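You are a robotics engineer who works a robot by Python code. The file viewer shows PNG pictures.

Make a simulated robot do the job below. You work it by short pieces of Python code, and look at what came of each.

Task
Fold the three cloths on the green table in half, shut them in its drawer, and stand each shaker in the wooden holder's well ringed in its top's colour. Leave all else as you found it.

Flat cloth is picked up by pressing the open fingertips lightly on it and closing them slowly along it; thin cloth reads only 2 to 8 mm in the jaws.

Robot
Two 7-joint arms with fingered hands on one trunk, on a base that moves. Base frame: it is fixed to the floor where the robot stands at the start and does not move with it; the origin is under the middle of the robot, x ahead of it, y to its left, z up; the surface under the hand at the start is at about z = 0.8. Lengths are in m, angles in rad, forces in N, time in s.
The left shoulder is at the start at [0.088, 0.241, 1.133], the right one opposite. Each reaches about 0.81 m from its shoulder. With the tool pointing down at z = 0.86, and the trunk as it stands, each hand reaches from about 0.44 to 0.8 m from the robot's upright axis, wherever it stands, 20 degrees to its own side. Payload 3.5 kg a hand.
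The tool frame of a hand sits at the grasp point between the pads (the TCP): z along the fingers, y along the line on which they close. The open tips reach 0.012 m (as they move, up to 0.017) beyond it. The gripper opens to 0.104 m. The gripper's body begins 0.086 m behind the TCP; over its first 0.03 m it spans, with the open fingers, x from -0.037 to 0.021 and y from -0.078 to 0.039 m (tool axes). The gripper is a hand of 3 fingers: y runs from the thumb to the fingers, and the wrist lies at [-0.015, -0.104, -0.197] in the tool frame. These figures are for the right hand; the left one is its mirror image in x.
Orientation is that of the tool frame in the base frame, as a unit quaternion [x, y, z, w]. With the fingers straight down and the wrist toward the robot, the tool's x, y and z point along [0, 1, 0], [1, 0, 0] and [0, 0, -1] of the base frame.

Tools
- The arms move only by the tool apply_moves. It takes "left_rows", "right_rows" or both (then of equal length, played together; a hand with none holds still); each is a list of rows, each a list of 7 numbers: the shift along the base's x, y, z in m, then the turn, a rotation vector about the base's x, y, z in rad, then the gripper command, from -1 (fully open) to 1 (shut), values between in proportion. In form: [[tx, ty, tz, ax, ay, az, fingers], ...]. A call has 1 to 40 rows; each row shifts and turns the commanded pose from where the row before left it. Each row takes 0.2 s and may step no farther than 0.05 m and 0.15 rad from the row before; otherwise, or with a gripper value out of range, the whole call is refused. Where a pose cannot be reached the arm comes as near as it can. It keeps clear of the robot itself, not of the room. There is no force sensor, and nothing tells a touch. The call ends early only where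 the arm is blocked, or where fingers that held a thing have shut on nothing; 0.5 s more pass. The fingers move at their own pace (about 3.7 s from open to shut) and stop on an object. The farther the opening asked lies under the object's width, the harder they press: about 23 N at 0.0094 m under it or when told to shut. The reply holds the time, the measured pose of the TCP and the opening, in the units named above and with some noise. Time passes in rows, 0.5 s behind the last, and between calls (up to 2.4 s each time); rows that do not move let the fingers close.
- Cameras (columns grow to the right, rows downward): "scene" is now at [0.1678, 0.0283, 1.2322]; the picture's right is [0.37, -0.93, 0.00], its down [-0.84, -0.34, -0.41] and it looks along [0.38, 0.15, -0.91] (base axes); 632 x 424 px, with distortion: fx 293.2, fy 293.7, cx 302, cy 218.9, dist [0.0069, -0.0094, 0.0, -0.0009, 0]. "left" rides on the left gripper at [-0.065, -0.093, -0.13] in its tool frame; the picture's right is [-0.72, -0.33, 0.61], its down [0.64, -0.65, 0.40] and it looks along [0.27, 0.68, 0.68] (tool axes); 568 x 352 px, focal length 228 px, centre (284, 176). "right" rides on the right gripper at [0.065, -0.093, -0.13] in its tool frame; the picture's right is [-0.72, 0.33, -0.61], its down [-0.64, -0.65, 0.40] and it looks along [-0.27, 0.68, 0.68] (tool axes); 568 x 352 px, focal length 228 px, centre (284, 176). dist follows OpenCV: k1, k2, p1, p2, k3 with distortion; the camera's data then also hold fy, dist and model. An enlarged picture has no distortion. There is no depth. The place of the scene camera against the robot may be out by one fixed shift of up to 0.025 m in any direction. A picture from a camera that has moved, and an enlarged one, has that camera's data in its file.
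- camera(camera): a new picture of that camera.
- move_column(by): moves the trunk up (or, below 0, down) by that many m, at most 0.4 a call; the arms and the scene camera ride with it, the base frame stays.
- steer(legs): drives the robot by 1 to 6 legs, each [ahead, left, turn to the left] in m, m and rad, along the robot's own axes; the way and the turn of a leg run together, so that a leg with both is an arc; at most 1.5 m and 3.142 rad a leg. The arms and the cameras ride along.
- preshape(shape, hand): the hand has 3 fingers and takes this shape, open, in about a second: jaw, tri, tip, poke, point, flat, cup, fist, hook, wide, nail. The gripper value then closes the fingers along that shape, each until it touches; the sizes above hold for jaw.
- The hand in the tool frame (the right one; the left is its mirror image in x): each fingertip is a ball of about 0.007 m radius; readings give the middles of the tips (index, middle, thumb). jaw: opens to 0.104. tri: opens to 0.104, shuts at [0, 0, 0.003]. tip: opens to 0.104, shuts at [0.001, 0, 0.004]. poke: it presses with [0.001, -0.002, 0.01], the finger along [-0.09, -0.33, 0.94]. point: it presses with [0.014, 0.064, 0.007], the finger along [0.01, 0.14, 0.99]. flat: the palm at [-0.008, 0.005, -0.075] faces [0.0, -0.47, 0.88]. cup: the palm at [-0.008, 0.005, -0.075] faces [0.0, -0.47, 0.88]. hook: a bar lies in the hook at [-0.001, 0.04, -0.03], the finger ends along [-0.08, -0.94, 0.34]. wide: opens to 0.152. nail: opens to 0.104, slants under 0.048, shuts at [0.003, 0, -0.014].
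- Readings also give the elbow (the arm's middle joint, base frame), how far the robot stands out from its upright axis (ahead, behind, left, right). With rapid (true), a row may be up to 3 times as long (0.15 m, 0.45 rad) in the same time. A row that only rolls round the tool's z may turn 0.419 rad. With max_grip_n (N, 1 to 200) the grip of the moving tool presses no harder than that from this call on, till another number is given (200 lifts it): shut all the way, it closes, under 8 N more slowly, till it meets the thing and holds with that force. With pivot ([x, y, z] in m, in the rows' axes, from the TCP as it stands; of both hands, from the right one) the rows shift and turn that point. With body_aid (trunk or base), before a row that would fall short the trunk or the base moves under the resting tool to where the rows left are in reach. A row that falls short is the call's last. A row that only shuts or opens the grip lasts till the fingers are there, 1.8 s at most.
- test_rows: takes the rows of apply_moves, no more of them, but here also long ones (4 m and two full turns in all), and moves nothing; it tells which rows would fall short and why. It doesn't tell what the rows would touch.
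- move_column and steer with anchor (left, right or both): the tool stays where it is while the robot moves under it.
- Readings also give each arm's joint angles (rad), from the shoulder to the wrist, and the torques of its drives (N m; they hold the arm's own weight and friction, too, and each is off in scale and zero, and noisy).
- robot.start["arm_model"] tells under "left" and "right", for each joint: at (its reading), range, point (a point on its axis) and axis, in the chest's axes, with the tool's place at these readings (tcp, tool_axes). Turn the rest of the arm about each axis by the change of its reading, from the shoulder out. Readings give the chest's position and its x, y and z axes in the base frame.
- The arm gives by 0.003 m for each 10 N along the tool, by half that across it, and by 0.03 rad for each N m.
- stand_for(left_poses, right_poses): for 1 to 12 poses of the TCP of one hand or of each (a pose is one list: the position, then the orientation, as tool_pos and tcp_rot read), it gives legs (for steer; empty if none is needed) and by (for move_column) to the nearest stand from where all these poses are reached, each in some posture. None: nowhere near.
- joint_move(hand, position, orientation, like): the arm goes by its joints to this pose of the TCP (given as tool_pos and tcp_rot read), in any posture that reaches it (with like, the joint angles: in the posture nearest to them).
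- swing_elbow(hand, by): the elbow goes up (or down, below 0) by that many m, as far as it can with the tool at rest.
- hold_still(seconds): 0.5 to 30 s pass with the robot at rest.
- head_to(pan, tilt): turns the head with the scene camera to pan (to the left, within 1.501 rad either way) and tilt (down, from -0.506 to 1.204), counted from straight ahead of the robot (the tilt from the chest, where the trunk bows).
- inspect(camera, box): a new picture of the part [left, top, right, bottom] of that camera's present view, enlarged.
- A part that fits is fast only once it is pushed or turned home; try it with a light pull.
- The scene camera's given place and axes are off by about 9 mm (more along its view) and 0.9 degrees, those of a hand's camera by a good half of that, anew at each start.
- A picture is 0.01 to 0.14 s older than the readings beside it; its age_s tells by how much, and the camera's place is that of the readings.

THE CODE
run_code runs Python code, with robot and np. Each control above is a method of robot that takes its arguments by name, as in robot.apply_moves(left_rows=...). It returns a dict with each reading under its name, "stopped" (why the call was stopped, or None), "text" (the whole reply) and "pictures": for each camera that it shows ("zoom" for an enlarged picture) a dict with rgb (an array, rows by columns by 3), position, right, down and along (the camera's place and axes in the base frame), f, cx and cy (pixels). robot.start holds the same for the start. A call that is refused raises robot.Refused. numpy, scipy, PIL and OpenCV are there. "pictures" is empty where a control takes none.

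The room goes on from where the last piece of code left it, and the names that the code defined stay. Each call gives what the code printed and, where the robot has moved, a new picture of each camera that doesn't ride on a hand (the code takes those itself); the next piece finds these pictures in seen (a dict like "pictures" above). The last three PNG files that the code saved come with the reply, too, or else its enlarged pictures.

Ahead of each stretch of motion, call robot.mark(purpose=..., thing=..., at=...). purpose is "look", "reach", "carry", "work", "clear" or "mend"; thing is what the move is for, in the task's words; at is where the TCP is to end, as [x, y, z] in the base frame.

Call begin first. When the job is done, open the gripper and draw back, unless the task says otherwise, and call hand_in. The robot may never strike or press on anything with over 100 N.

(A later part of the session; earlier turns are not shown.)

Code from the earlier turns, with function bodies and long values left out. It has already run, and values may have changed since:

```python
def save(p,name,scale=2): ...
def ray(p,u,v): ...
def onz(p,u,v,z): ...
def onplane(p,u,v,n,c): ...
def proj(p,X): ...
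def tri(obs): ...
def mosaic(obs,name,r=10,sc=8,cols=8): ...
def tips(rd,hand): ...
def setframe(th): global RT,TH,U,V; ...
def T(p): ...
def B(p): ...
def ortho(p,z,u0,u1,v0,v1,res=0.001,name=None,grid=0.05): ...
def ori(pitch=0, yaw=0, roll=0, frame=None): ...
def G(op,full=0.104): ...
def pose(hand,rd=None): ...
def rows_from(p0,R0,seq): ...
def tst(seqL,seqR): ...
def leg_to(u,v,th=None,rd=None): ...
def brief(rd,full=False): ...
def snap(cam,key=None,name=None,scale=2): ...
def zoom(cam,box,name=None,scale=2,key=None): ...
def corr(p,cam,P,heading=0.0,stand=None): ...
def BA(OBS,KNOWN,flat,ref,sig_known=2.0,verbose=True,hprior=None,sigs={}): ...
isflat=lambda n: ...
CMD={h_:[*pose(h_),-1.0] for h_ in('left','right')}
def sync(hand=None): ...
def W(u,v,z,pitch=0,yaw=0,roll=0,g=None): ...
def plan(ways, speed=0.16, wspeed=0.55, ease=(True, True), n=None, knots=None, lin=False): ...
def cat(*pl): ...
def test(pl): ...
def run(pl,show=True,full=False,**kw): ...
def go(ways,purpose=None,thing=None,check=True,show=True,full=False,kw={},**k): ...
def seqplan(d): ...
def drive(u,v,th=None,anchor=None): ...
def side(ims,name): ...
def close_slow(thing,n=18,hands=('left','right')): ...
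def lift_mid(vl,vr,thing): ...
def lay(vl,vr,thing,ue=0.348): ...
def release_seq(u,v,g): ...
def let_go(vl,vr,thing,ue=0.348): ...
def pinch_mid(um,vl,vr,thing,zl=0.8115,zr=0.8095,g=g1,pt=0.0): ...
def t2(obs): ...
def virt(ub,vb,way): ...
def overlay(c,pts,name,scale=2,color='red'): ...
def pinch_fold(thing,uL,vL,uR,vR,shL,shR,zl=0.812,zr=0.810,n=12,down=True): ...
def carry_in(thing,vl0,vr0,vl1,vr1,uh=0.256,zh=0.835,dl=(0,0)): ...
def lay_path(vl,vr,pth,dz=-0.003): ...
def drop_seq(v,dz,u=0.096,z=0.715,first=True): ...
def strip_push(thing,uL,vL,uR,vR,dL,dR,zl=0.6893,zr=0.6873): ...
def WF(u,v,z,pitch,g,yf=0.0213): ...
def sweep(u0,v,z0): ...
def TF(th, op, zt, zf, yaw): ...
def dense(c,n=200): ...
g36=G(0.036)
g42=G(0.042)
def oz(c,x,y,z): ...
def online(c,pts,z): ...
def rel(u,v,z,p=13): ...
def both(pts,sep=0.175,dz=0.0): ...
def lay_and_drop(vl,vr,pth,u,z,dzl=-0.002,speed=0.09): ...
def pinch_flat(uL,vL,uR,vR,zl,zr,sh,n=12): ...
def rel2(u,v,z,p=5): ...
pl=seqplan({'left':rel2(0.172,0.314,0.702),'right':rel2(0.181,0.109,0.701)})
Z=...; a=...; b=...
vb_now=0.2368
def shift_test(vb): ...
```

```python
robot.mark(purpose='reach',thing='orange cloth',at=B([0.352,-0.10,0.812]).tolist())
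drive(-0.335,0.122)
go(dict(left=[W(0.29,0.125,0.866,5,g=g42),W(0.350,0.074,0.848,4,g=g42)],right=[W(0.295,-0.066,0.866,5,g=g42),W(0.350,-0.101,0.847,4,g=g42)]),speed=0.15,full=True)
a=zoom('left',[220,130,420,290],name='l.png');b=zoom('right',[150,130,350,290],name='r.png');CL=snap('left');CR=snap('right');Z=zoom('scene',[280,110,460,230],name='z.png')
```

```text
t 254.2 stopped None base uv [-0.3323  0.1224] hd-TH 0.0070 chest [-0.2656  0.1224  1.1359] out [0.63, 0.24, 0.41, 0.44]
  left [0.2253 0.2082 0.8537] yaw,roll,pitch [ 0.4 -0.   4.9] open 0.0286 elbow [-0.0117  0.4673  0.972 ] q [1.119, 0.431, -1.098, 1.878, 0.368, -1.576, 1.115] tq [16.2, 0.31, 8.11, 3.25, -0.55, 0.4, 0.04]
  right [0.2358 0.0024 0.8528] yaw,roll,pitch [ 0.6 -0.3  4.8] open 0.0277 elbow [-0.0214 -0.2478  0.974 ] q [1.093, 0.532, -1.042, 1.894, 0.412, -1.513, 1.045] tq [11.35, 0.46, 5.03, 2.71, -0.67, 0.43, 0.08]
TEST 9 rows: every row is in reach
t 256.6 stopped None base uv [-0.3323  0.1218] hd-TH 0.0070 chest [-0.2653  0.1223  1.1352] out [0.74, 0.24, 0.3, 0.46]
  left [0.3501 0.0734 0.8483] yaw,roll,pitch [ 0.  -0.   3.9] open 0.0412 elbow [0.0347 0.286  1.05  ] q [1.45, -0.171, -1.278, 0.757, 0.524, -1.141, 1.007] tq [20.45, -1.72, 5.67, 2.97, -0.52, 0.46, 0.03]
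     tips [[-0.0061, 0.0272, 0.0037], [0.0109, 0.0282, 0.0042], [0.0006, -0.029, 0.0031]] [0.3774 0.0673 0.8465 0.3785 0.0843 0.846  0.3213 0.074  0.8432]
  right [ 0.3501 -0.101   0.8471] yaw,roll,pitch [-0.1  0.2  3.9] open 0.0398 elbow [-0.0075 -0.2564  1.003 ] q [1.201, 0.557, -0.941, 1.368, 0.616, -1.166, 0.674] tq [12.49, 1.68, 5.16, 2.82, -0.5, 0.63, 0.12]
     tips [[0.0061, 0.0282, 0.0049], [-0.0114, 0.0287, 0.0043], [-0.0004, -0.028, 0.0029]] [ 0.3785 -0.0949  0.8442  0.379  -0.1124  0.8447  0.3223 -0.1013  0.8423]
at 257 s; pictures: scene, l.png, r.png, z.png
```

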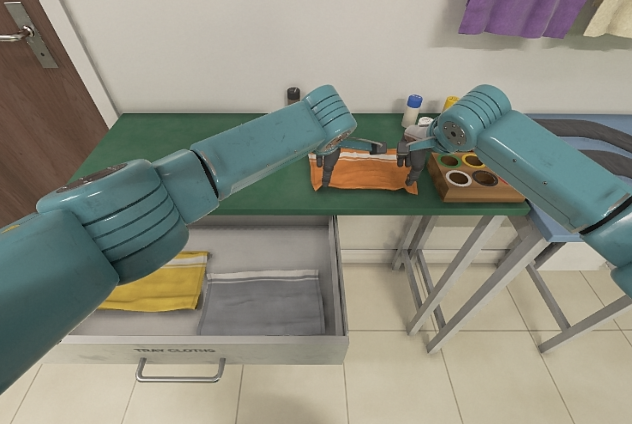

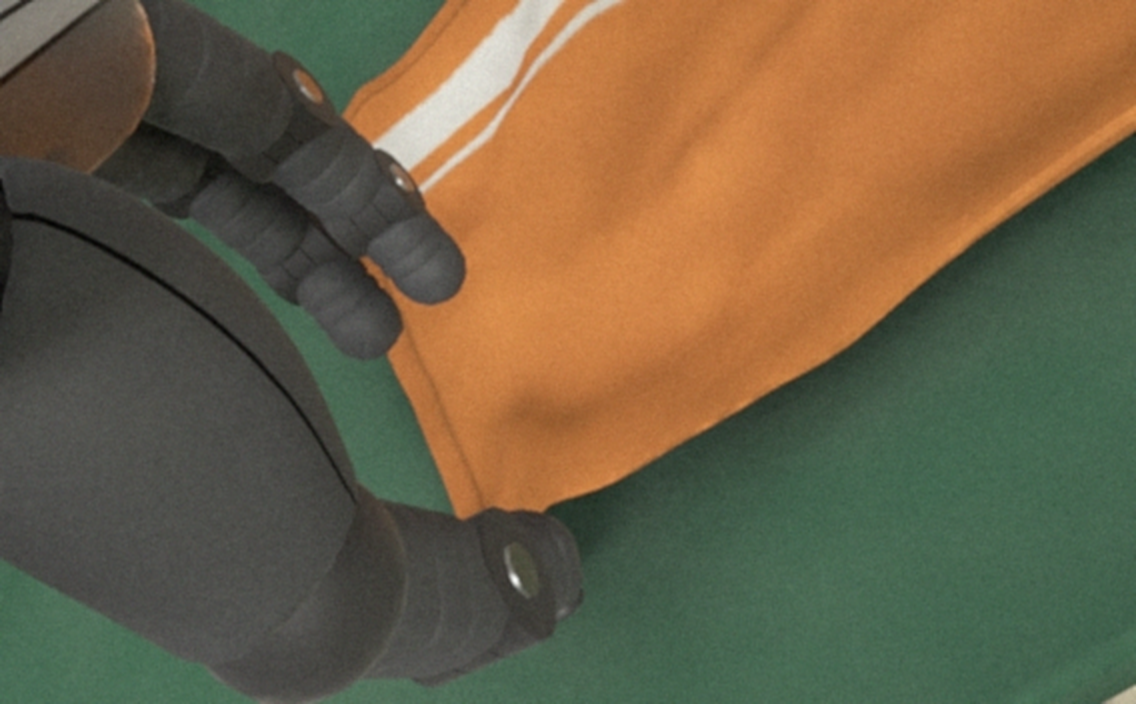

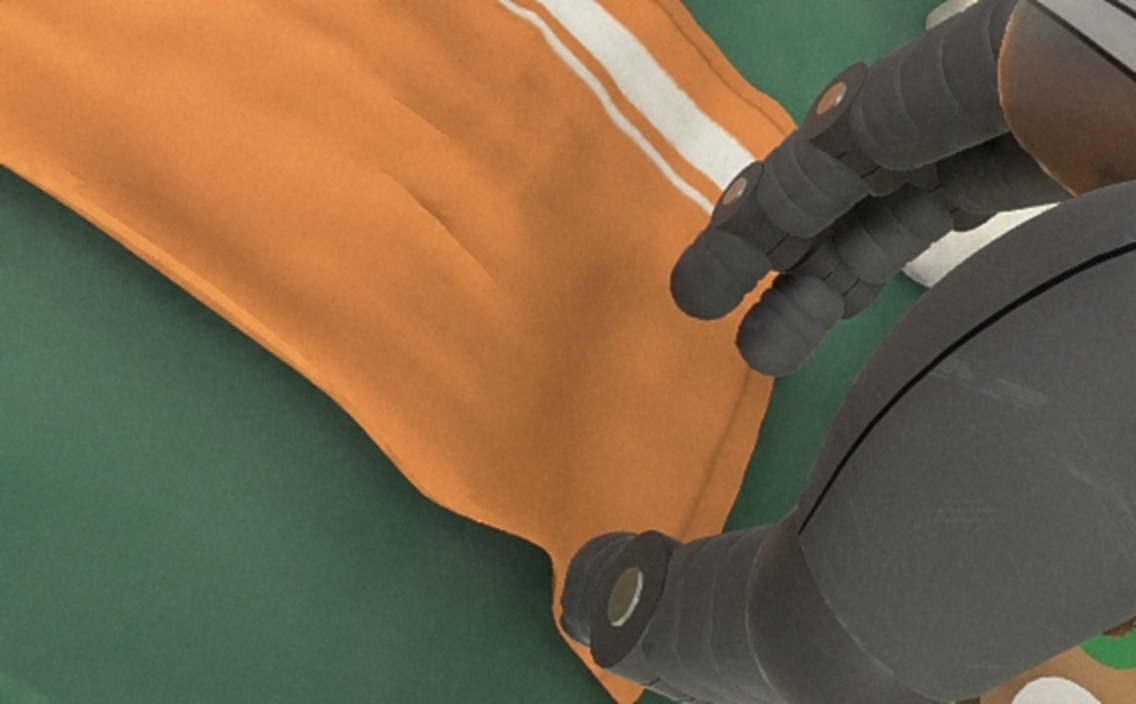

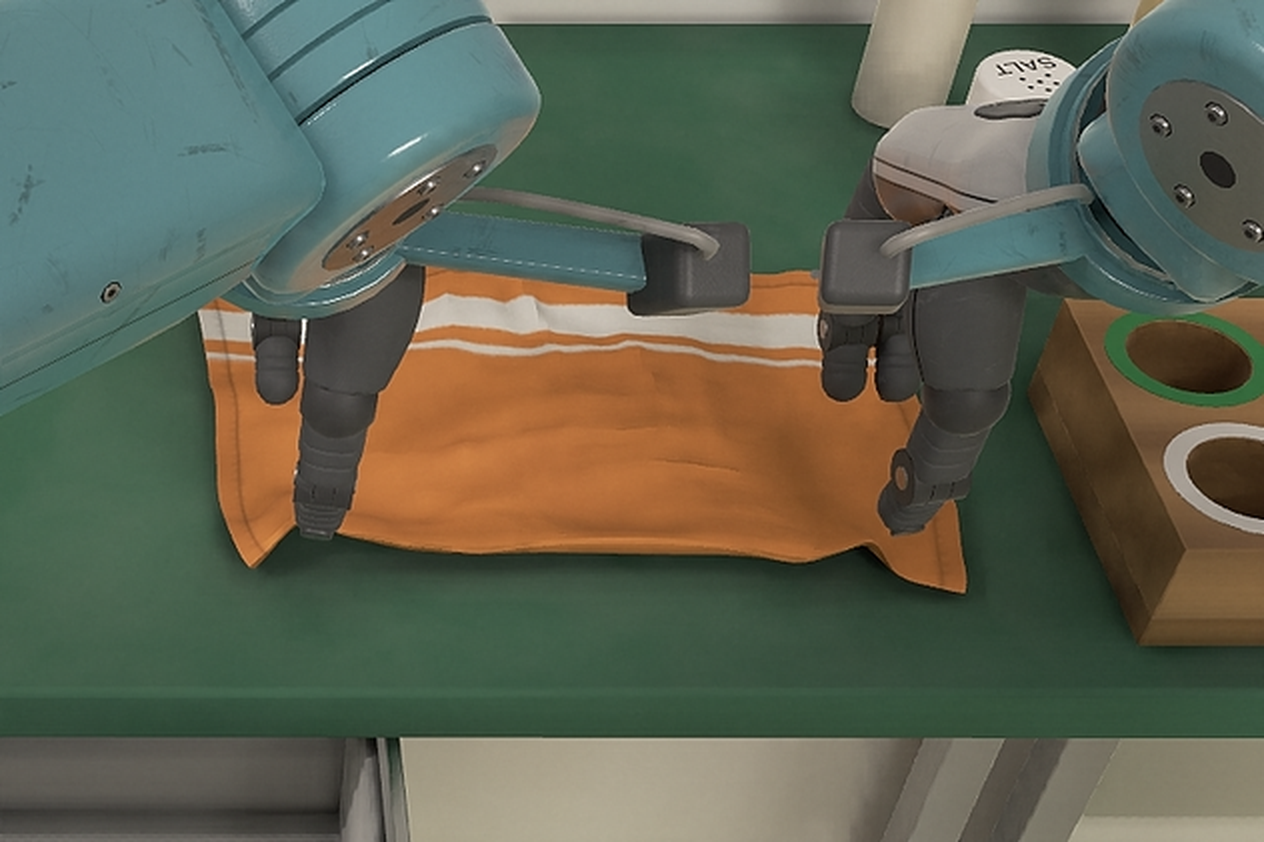

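```python
print('dent R',t2([(Z,870,545),(b,548,552)]),'corner R',t2([(Z,966,592),(b,627,704)]),'kink',t2([(Z,805,562),(b,420,492)]))
for z in (0.81,0.815,0.82):
    print(z,'L',oz(a,550,507,z),oz(a,610,485,z),oz(Z,297,527,z),oz(Z,345,535,z),'R',oz(b,548,552,z),oz(b,556,620,z),oz(Z,870,545,z),oz(Z,900,577,z),'mid',oz(a,1000,222,z),oz(b,150,265,z),oz(Z,600,553,z))
print(oz(Z,252,568,0.808),oz(Z,198,312,0.808))
```

```text
dent R (array([ 0.332 , -0.0972,  0.8183]), [0.0013, 0.0013]) corner R (array([ 0.3227, -0.1273,  0.8076]), [0.001, 0.001]) kink (array([ 0.3311, -0.0767,  0.8118]), [0.0005, 0.0005])
0.81 L [0.3443 0.0796 0.81  ] [0.3409 0.067  0.81  ] [0.3485 0.0804 0.81  ] [0.3448 0.0653 0.81  ] R [ 0.3363 -0.102   0.81  ] [ 0.3271 -0.1085  0.81  ] [ 0.341 -0.1    0.81 ] [ 0.3263 -0.106   0.81  ] mid [ 0.339  -0.0113  0.81  ] [ 0.3376 -0.0215  0.81  ] [ 0.3368 -0.0144  0.81  ]
0.815 L [0.3414 0.0775 0.815 ] [0.3381 0.0652 0.815 ] [0.3429 0.0809 0.815 ] [0.3392 0.066  0.815 ] R [ 0.3337 -0.1     0.815 ] [ 0.3248 -0.1063  0.815 ] [ 0.3354 -0.0975  0.815 ] [ 0.3209 -0.1034  0.815 ] mid [ 0.3363 -0.0106  0.815 ] [ 0.335 -0.022  0.815] [ 0.3313 -0.0128  0.815 ]
0.82 L [0.3385 0.0753 0.82  ] [0.3353 0.0635 0.82  ] [0.3373 0.0813 0.82  ] [0.3336 0.0666 0.82  ] R [ 0.3312 -0.0979  0.82  ] [ 0.3226 -0.104   0.82  ] [ 0.3299 -0.095   0.82  ] [ 0.3156 -0.1008  0.82  ] mid [ 0.3336 -0.01    0.82  ] [ 0.3324 -0.0225  0.82  ] [ 0.3258 -0.0112  0.82  ]
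[0.3315 0.0951 0.808 ] [0.4651 0.1109 0.808 ]
at 257 s; pictures: none, as the robot has not moved
```

```python
CMD['left'][2]=g36;CMD['right'][2]=g36
pinch_fold('orange cloth',0.351,0.077,0.3425,-0.096,-0.002,-0.002,zl=0.8140,zr=0.8120,n=12)
a=zoom('left',[220,130,420,290],name='l.png');b=zoom('right',[150,130,350,290],name='r.png');Z=zoom('scene',[280,110,460,230],name='z.png')
```

```text
TEST 19 rows: every row is in reach
t 260.9 stopped None base uv [-0.3323  0.1218] hd-TH 0.0070 chest [-0.2657  0.1221  1.1356] out [0.73, 0.24, 0.3, 0.45]
  left [0.3488 0.0762 0.8149] yaw,roll,pitch [-0.1 -0.2  1.5] open 0.0045 elbow [0.0304 0.2747 1.05  ] q [1.461, -0.208, -1.407, 0.62, 0.661, -1.031, 1.002] tq [18.56, -2.1, 4.27, 1.51, -0.09, 0.09, -0.07]
     tips [[-0.0049, 0.0095, 0.0033], [0.0109, 0.0058, 0.0022], [0.0004, -0.004, 0.0014]] [0.3583 0.0713 0.8119 0.3547 0.0871 0.8128 0.3448 0.0766 0.8134]
  right [ 0.3397 -0.0965  0.8125] yaw,roll,pitch [-0.2  0.1  1.5] open 0.0042 elbow [-0.0115 -0.2515  0.99  ] q [1.154, 0.538, -0.956, 1.337, 0.602, -1.14, 0.681] tq [11.0, 1.02, 4.11, 2.7, 0.29, 0.24, 0.06]
     tips [[0.01, 0.0063, 0.0029], [-0.0106, 0.0048, 0.0018], [0.0016, -0.0041, 0.0001]] [ 0.3461 -0.0865  0.8098  0.3445 -0.1071  0.8108  0.3356 -0.0949  0.8123]
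at 263 s; pictures: scene, l.png, r.png, z.png
```

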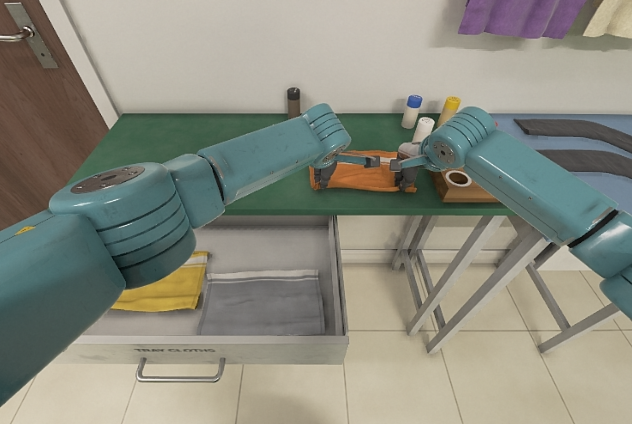

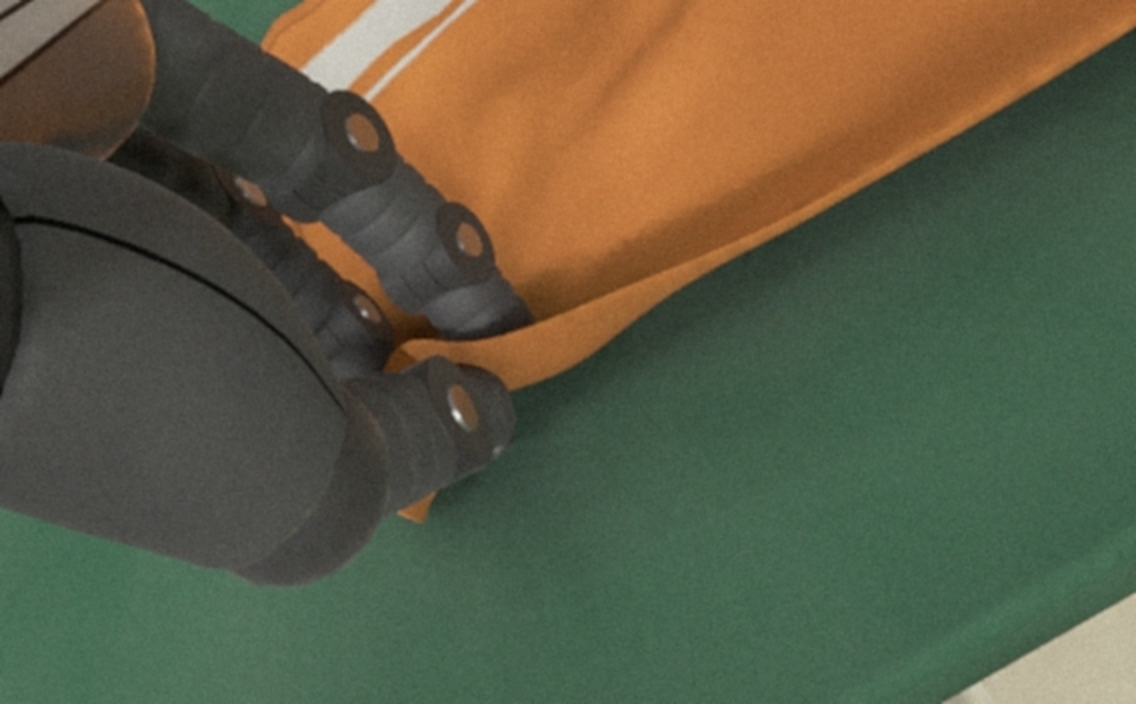

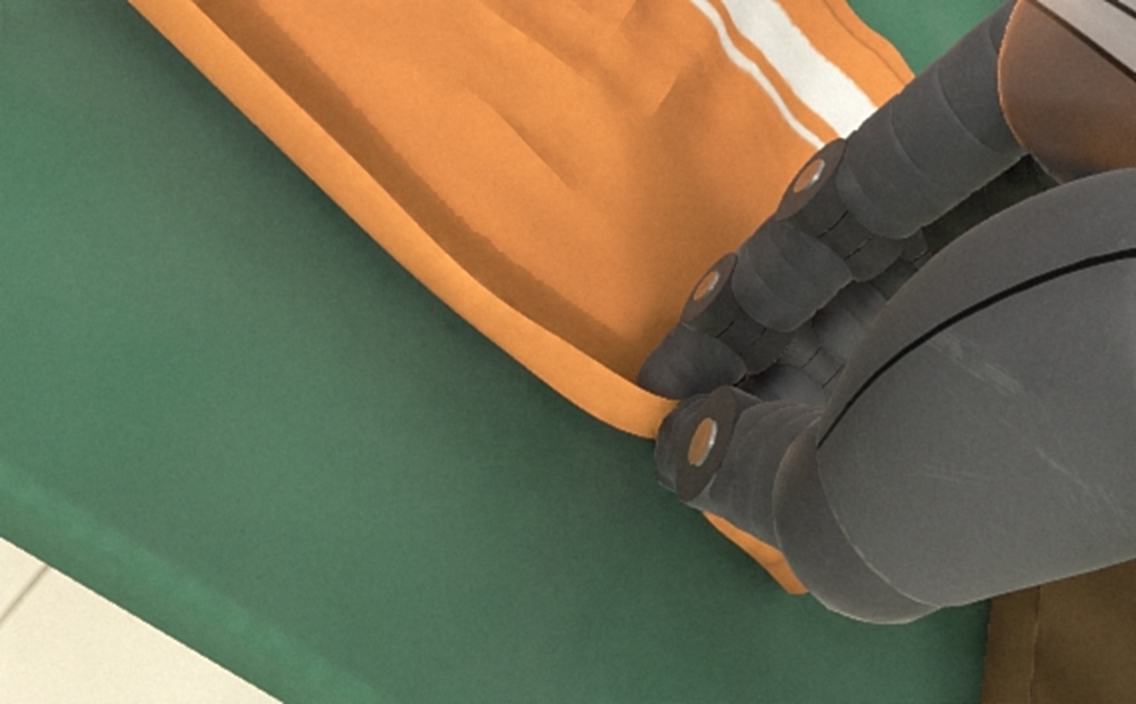

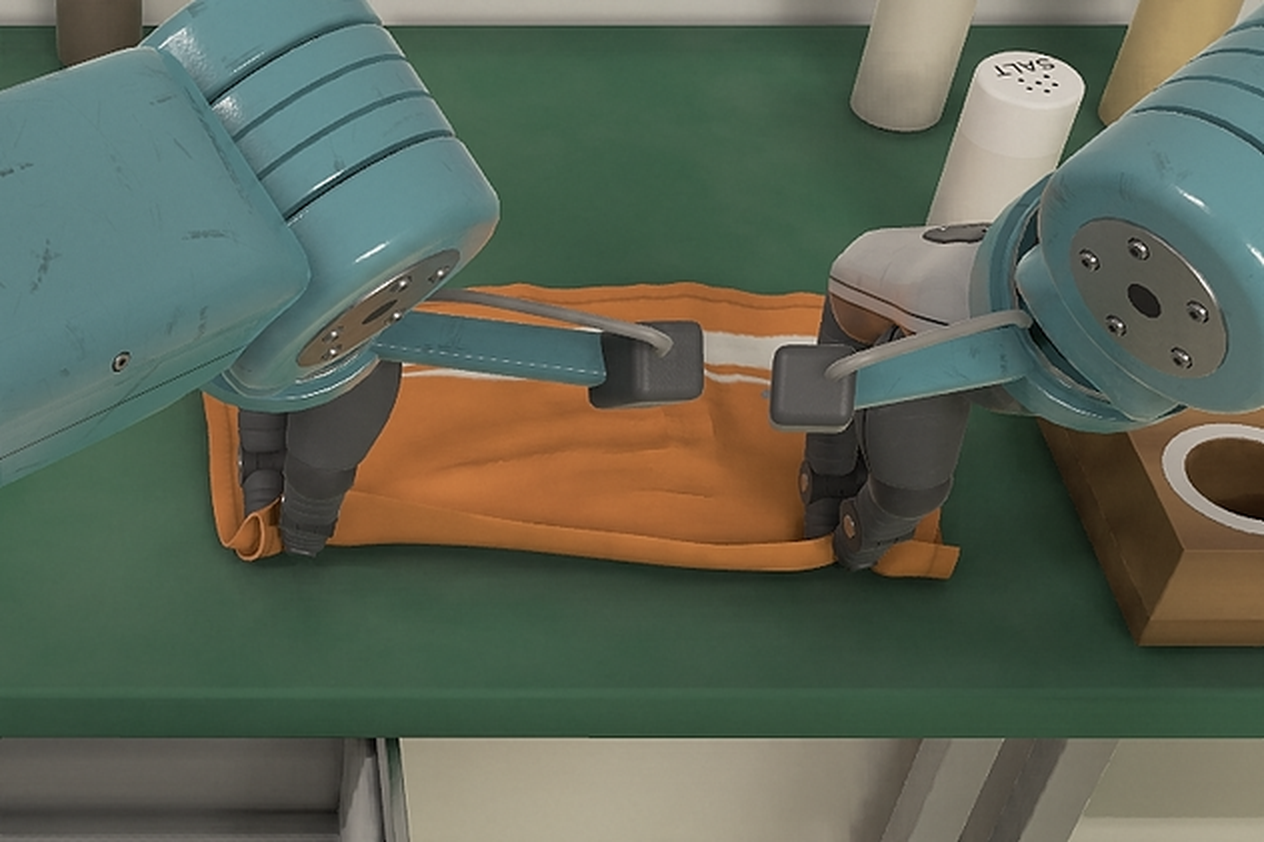

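```python
w=both([(0.345,-0.009,0.86,4),(0.335,-0.003,0.915,6),(0.305,0.02,0.965,9),(0.255,0.10,0.98,12),(0.225,0.185,0.96,15),(0.222,0.207,0.91,18),(0.234,0.209,0.870,21),(0.244,0.209,0.850,22)],sep=0.174)
pl=plan(w,speed=0.12)
if test(pl):
    robot.mark(purpose='carry',thing='orange cloth',at=B([0.125,0.122,0.73]).tolist());run(pl,full=True)
    a=snap('left',name='l.png');b=snap('right',name='r.png');Z=zoom('scene',[150,150,370,300],name='z.png')
```

```text
TEST 22 rows: every row is in reach
t 271.4 stopped None base uv [-0.3323  0.1218] hd-TH 0.0070 chest [-0.2655  0.1223  1.1361] out [0.61, 0.24, 0.5, 0.34]
  left [0.2437 0.2972 0.8505] yaw,roll,pitch [ 0.2  0.1 22.1] open 0.0022 elbow [-0.0416  0.5629  1.035 ] q [1.318, 0.813, -1.527, 2.044, 0.133, -1.236, 1.494] tq [15.9, 2.69, 9.31, 2.09, -0.75, 0.02, -0.03]
     tips [[-0.0027, 0.0099, 0.0039], [0.0114, 0.0033, 0.0015], [-0.0019, -0.0025, 0.0015]] [0.2544 0.2946 0.8506 0.2473 0.3086 0.8504 0.242  0.2953 0.8482]
  right [0.244  0.1231 0.8501] yaw,roll,pitch [-0.  -0.1 21.8] open 0.0011 elbow [ 0.0048 -0.1618  0.966 ] q [1.152, 0.241, -1.34, 1.759, -0.012, -1.517, 1.349] tq [11.17, -1.0, 5.18, 2.59, -1.09, 0.05, 0.04]
     tips [[0.0037, 0.0064, 0.0044], [-0.0118, 0.006, 0.0033], [-0.0038, -0.0033, 0.0005]] [0.2516 0.1268 0.8484 0.2508 0.1113 0.8493 0.2411 0.1193 0.8484]
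at 272 s; pictures: scene, l.png, r.png, z.png
```

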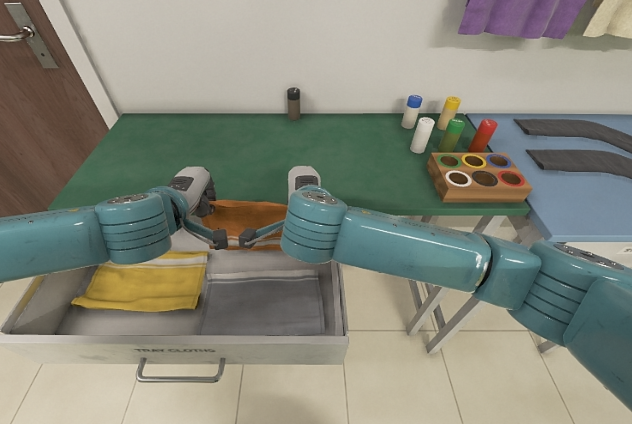

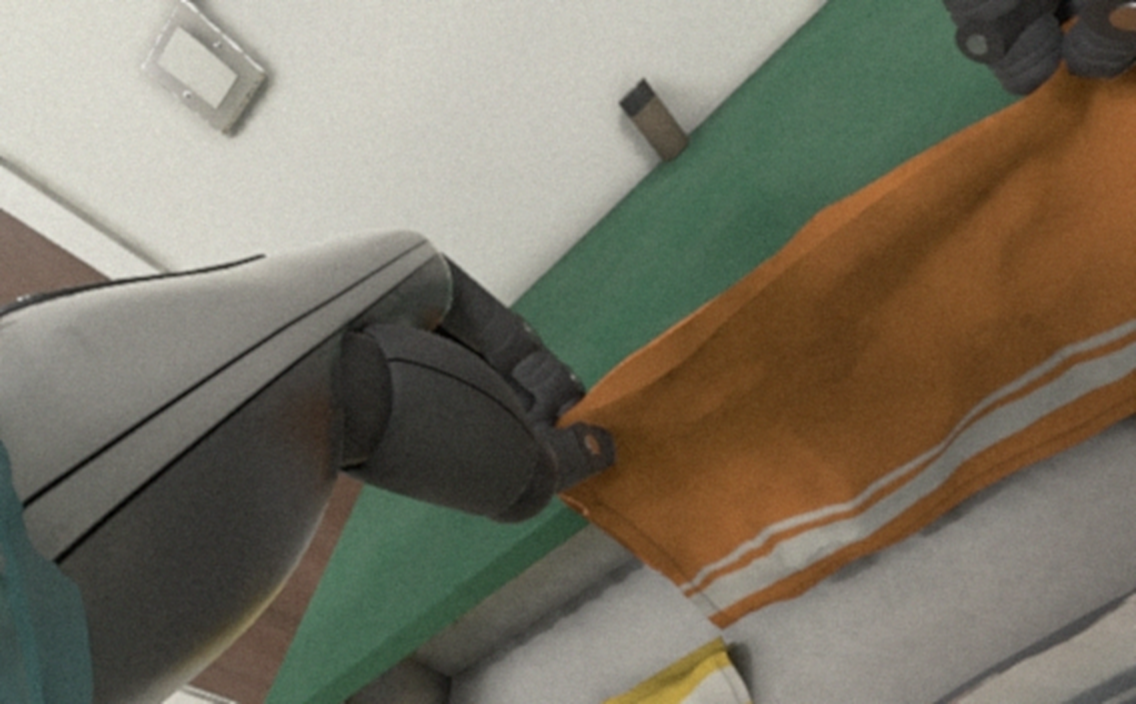

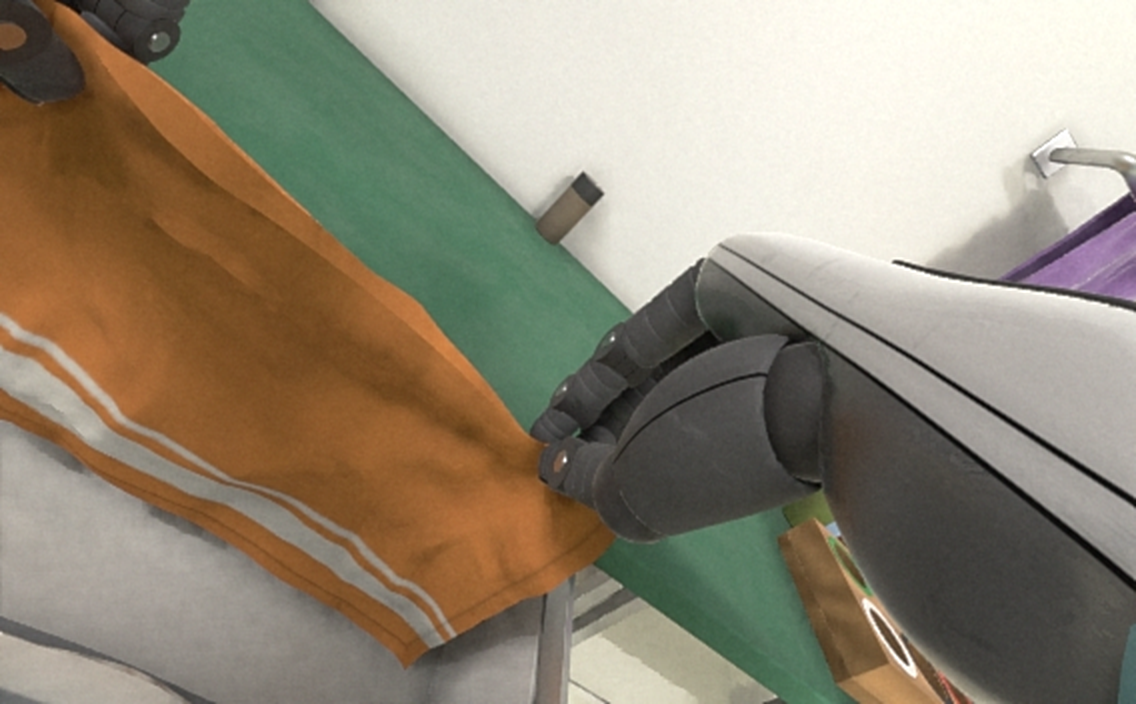

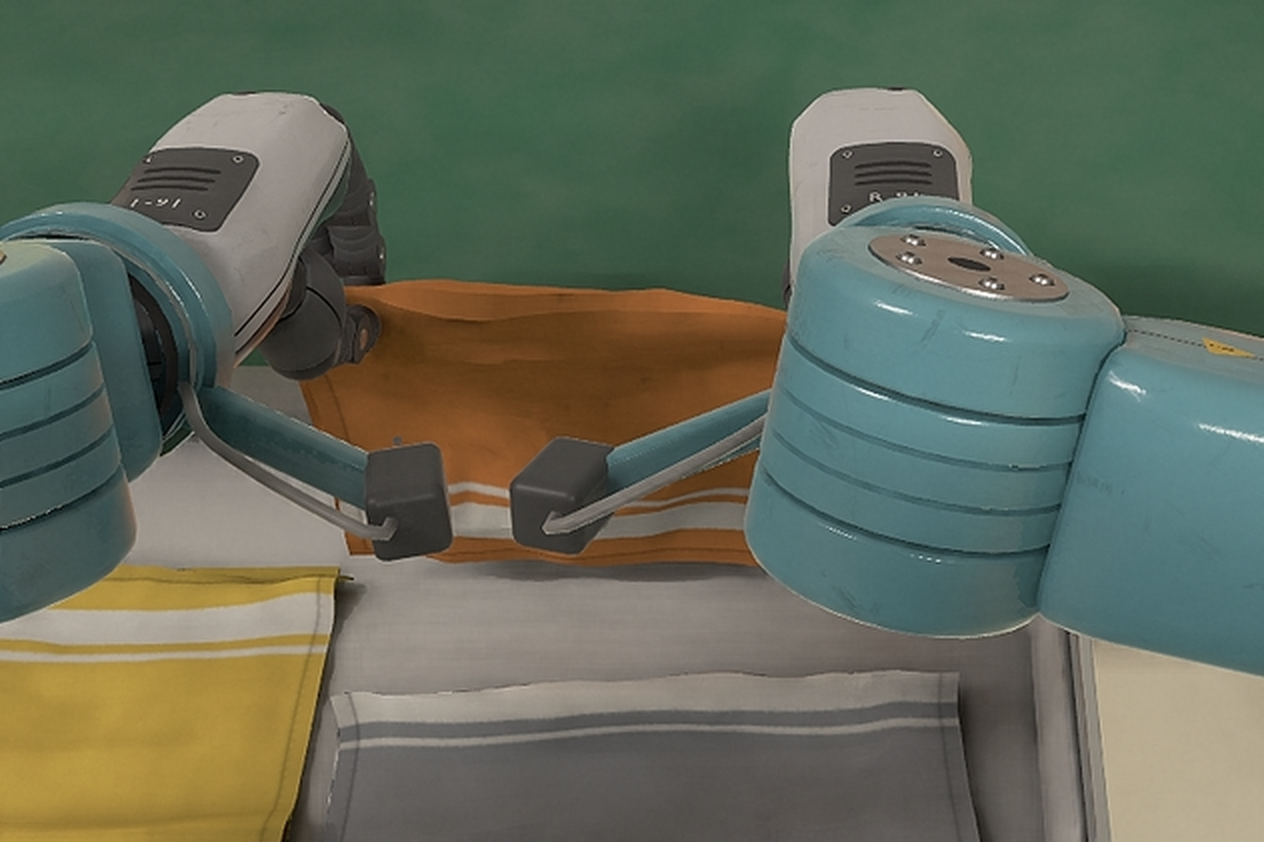

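```python
pl=lay_and_drop(0.296,0.122,[(0.243,0.838,22),(0.222,0.820,20),(0.197,0.793,16),(0.170,0.766,11),(0.146,0.745,5)],0.130,0.727)
if test(pl):
    run(pl,full=True)
    a=snap('left',name='l.png');b=snap('right',name='r.png');Z=zoom('scene',[160,210,360,350],name='z.png')
```

```text
TEST 24 rows: every row is in reach
t 277.6 stopped None base uv [-0.3323  0.1218] hd-TH 0.0070 chest [-0.2655  0.1222  1.1359] out [0.58, 0.24, 0.51, 0.34]
  left [0.1913 0.2972 0.8733] yaw,roll,pitch [-0.  -0.   5.1] open 0.0291 elbow [-0.0381  0.5707  1.065 ] q [1.438, 0.846, -1.452, 2.143, 0.613, -1.381, 1.346] tq [14.4, 1.51, 8.82, 1.72, -0.71, 0.24, 0.06]
     tips [[-0.0059, 0.0204, 0.0044], [0.0117, 0.0212, 0.0046], [-0.0002, -0.0215, 0.003]] [0.212  0.2913 0.8707 0.2129 0.3089 0.8706 0.1702 0.297  0.8684]
  right [0.1918 0.1236 0.8729] yaw,roll,pitch [0.1 0.2 5. ] open 0.0294 elbow [ 0.0129 -0.1523  0.976 ] q [1.183, 0.208, -1.189, 1.854, 0.321, -1.752, 1.241] tq [10.95, -0.92, 4.86, 2.89, -0.88, 0.32, 0.14]
     tips [[0.0067, 0.0211, 0.0043], [-0.011, 0.0203, 0.0039], [0.0004, -0.0224, 0.0031]] [0.2132 0.1303 0.8705 0.2124 0.1126 0.8707 0.1698 0.1239 0.8679]
at 278 s; pictures: scene, l.png, r.png, z.png
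```

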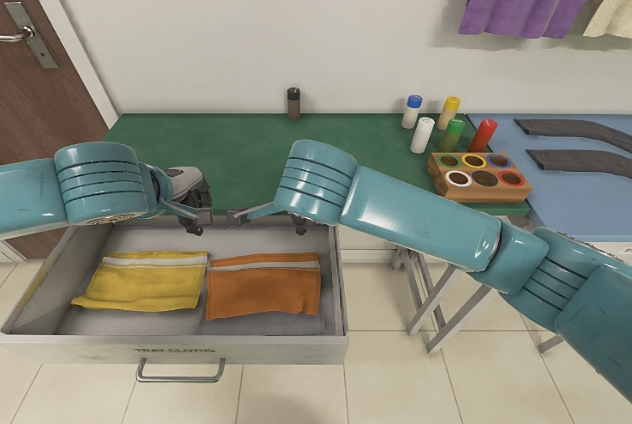

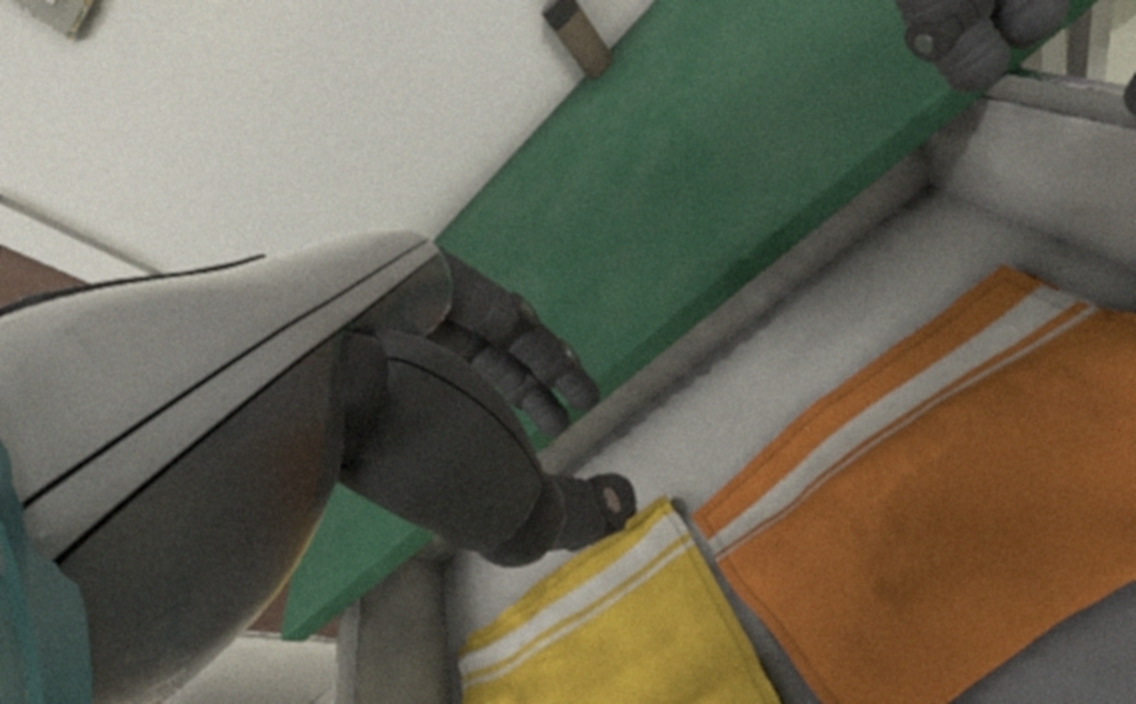

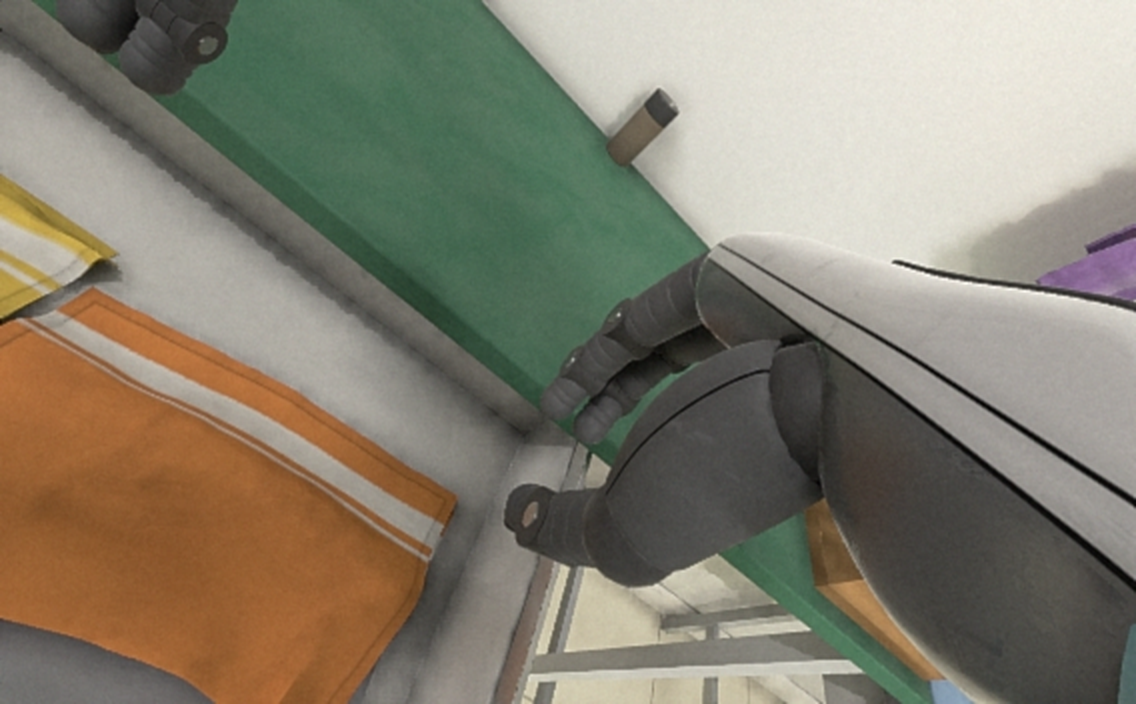

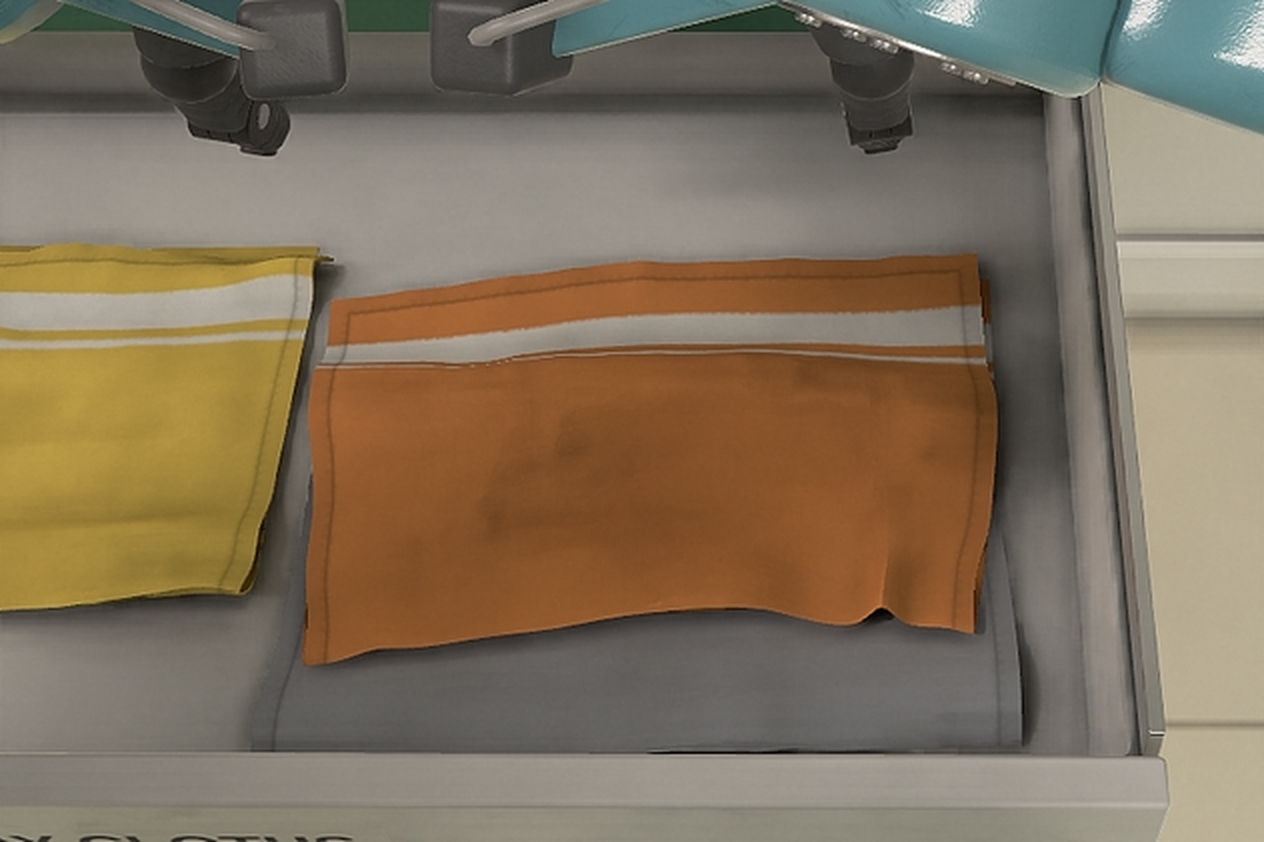

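```python
wa=dict(left=[W(0.11,0.312,0.868,20,g=G(0.014)),W(0.015,0.33,0.828,42,g=1),W(-0.016,0.333,0.778,52,g=1),W(-0.010,0.333,0.750,54,g=1)])
wb=[W(0.01,0.333,0.747,54,g=1),W(0.14,0.333,0.746,58,g=1),W(0.262,0.333,0.745,62,g=1),W(0.279,0.333,0.745,62,g=1)]
test(plan(dict(left=wa['left']+wb),speed=0.15))
print(oz(Z,700,757,0.772),oz(Z,700,805,0.772))
```

```text
TEST 21 rows: left hand would fall short: row 4, 5, 6, 7, 8 (row 4: joint 4 at its end (1 is at the shoulder); short by 0.018 m and 0.052 rad; another posture of the arm reaches the last pose; with body_aid the robot looks for a place from which the rows are in reach)
left fingertips at the last pose, as now bent (base frame): [[0.389, 0.203, 0.762], [0.395, 0.219, 0.762], [0.372, 0.216, 0.724]]
[0.0296 0.173  0.772 ] [0.0172 0.1721 0.772 ]
at 278 s; pictures: scene
```

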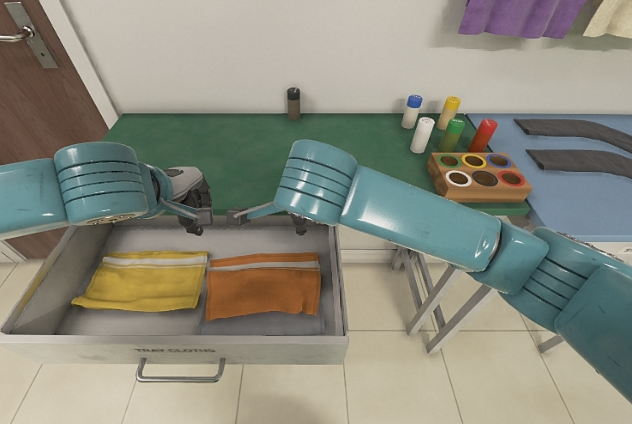

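```python
wa=dict(left=[W(0.135,0.308,0.845,24,g=G(0.016)),W(0.06,0.322,0.818,46,g=1),W(0.0,0.331,0.800,57,g=1),W(-0.016,0.333,0.772,59,g=1),W(-0.010,0.333,0.750,60,g=1)])
wb=[W(0.01,0.333,0.747,60,g=1),W(0.14,0.333,0.746,60,g=1),W(0.262,0.333,0.745,61,g=1),W(0.279,0.333,0.745,61,g=1)]
test(plan(dict(left=wa['left']+wb),speed=0.15))
```

```text
TEST 23 rows: every row is in reach
at 278 s; pictures: scene
```

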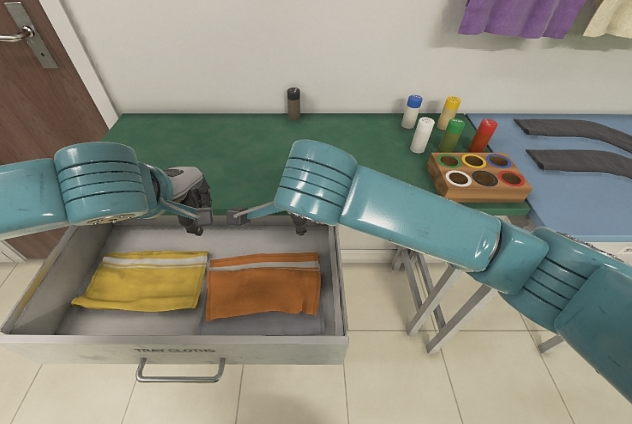

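```python
go(wa,'reach','drawer',speed=0.15,full=True)
a=snap('left',name='l.png');Z=zoom('scene',[60,280,300,424],name='z.png')
```

```text
TEST 13 rows: every row is in reach
t 280.7 stopped None base uv [-0.3323  0.1218] hd-TH 0.0070 chest [-0.2657  0.1222  1.1363] out [0.58, 0.24, 0.52, 0.34]
  left [-0.0109  0.3342  0.7502] yaw,roll,pitch [-0.3 -0.1 60.2] open 0.0 elbow [-0.2048  0.5758  0.921 ] q [0.431, 0.871, -1.827, 1.943, -1.569, -1.745, 2.082] tq [3.57, 5.52, 1.44, 4.59, -0.74, -0.45, -0.02]
     tips [[-0.0073, 0.0027, 0.0035], [0.0118, 0.0038, 0.0042], [0.0013, -0.0039, 0.0022]] [-0.0065  0.3269  0.7508 -0.0053  0.346   0.7514 -0.0109  0.3355  0.7457]
  right [0.1916 0.1234 0.8727] yaw,roll,pitch [0.1 0.2 5. ] open 0.0294 elbow [ 0.0133 -0.1533  0.977 ] q [1.182, 0.208, -1.19, 1.855, 0.319, -1.751, 1.243] tq [10.69, -1.17, 5.07, 2.47, -0.77, 0.32, 0.06]
     tips [[0.0067, 0.0211, 0.0043], [-0.011, 0.0203, 0.0039], [0.0004, -0.0224, 0.0031]] [0.213  0.1301 0.8703 0.2122 0.1124 0.8705 0.1695 0.1237 0.8677]
at 281 s; pictures: scene, l.png, z.png
```

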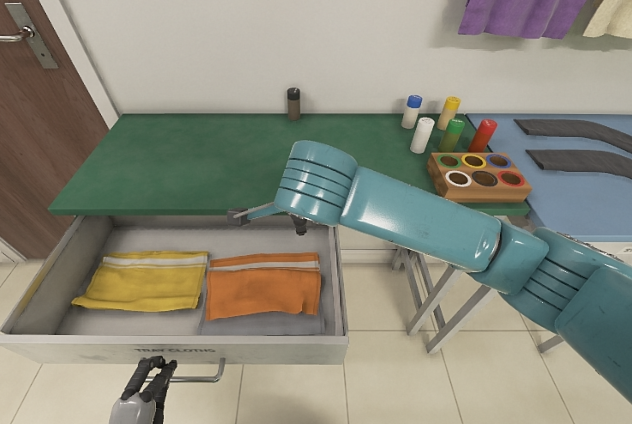

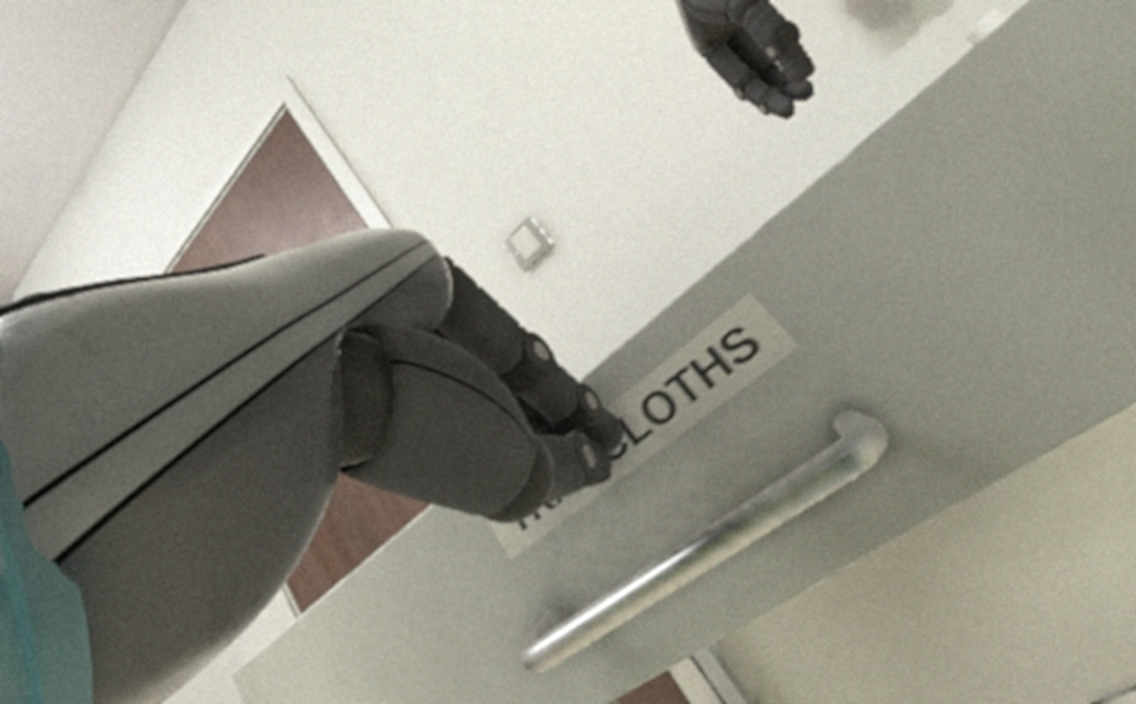

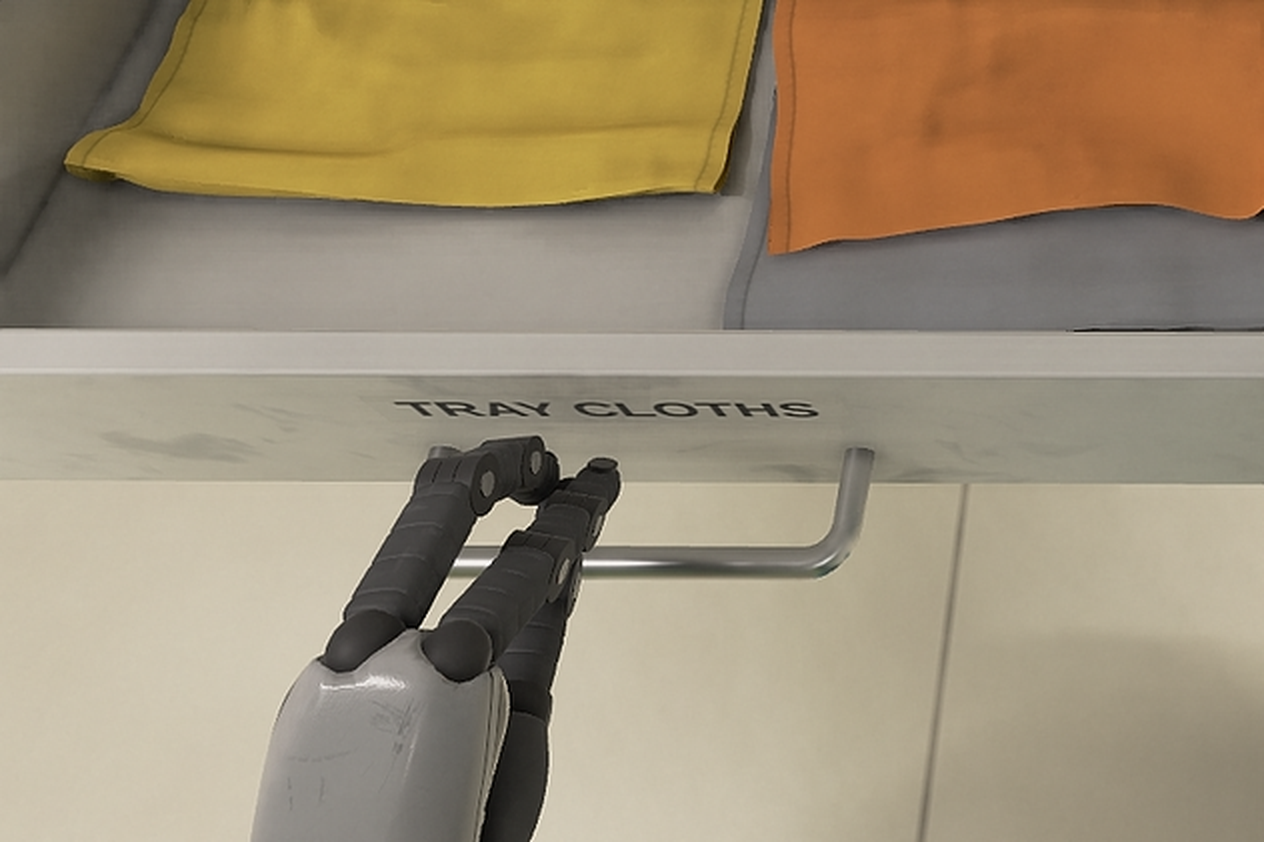

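```python
us=[-0.002,0.005,0.014,0.028,0.047,0.069,0.092,0.115,0.138,0.161,0.184,0.206,0.226,0.243,0.256,0.265,0.271,0.275,0.278,0.280]
pl=seqplan({'left':[W(u,0.333,0.748-0.003*min(1,(u+0.002)/0.1),60+1*u/0.28,g=1) for u in us]})
if test(pl):
    robot.mark(purpose='work',thing='drawer',at=B([0.28,0.333,0.745]).tolist());run(pl,full=True)
    a=snap('left',name='l.png');Z=zoom('scene',[40,180,360,300],name='z.png')
```

```text
TEST 20 rows: every row is in reach
t 285.4 stopped None base uv [-0.3323  0.1218] hd-TH 0.0070 chest [-0.2654  0.1221  1.1355] out [0.63, 0.24, 0.46, 0.34]
  left [0.2795 0.3342 0.7446] yaw,roll,pitch [-0.1  0.1 61.1] open 0.0 elbow [-0.082   0.5144  0.927 ] q [0.876, 0.614, -1.595, 1.349, -1.192, -1.194, 2.34] tq [13.79, 2.82, 6.66, 2.84, -0.62, -0.8, 0.04]
     tips [[-0.0081, 0.0004, 0.0029], [0.0106, 0.0034, 0.0038], [0.0027, -0.0071, 0.0008]] [0.2822 0.3261 0.7435 0.2845 0.3448 0.7458 0.2768 0.337  0.738 ]
  right [0.1917 0.1234 0.8728] yaw,roll,pitch [0.1 0.2 5. ] open 0.0294 elbow [ 0.0133 -0.1533  0.976 ] q [1.183, 0.208, -1.189, 1.857, 0.321, -1.754, 1.241] tq [10.88, -1.11, 4.99, 2.41, -0.81, 0.32, 0.03]
     tips [[0.0067, 0.0211, 0.0043], [-0.011, 0.0203, 0.0039], [0.0004, -0.0224, 0.0031]] [0.2131 0.1301 0.8704 0.2123 0.1124 0.8706 0.1696 0.1238 0.8678]
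at 285 s; pictures: scene, l.png, z.png
```

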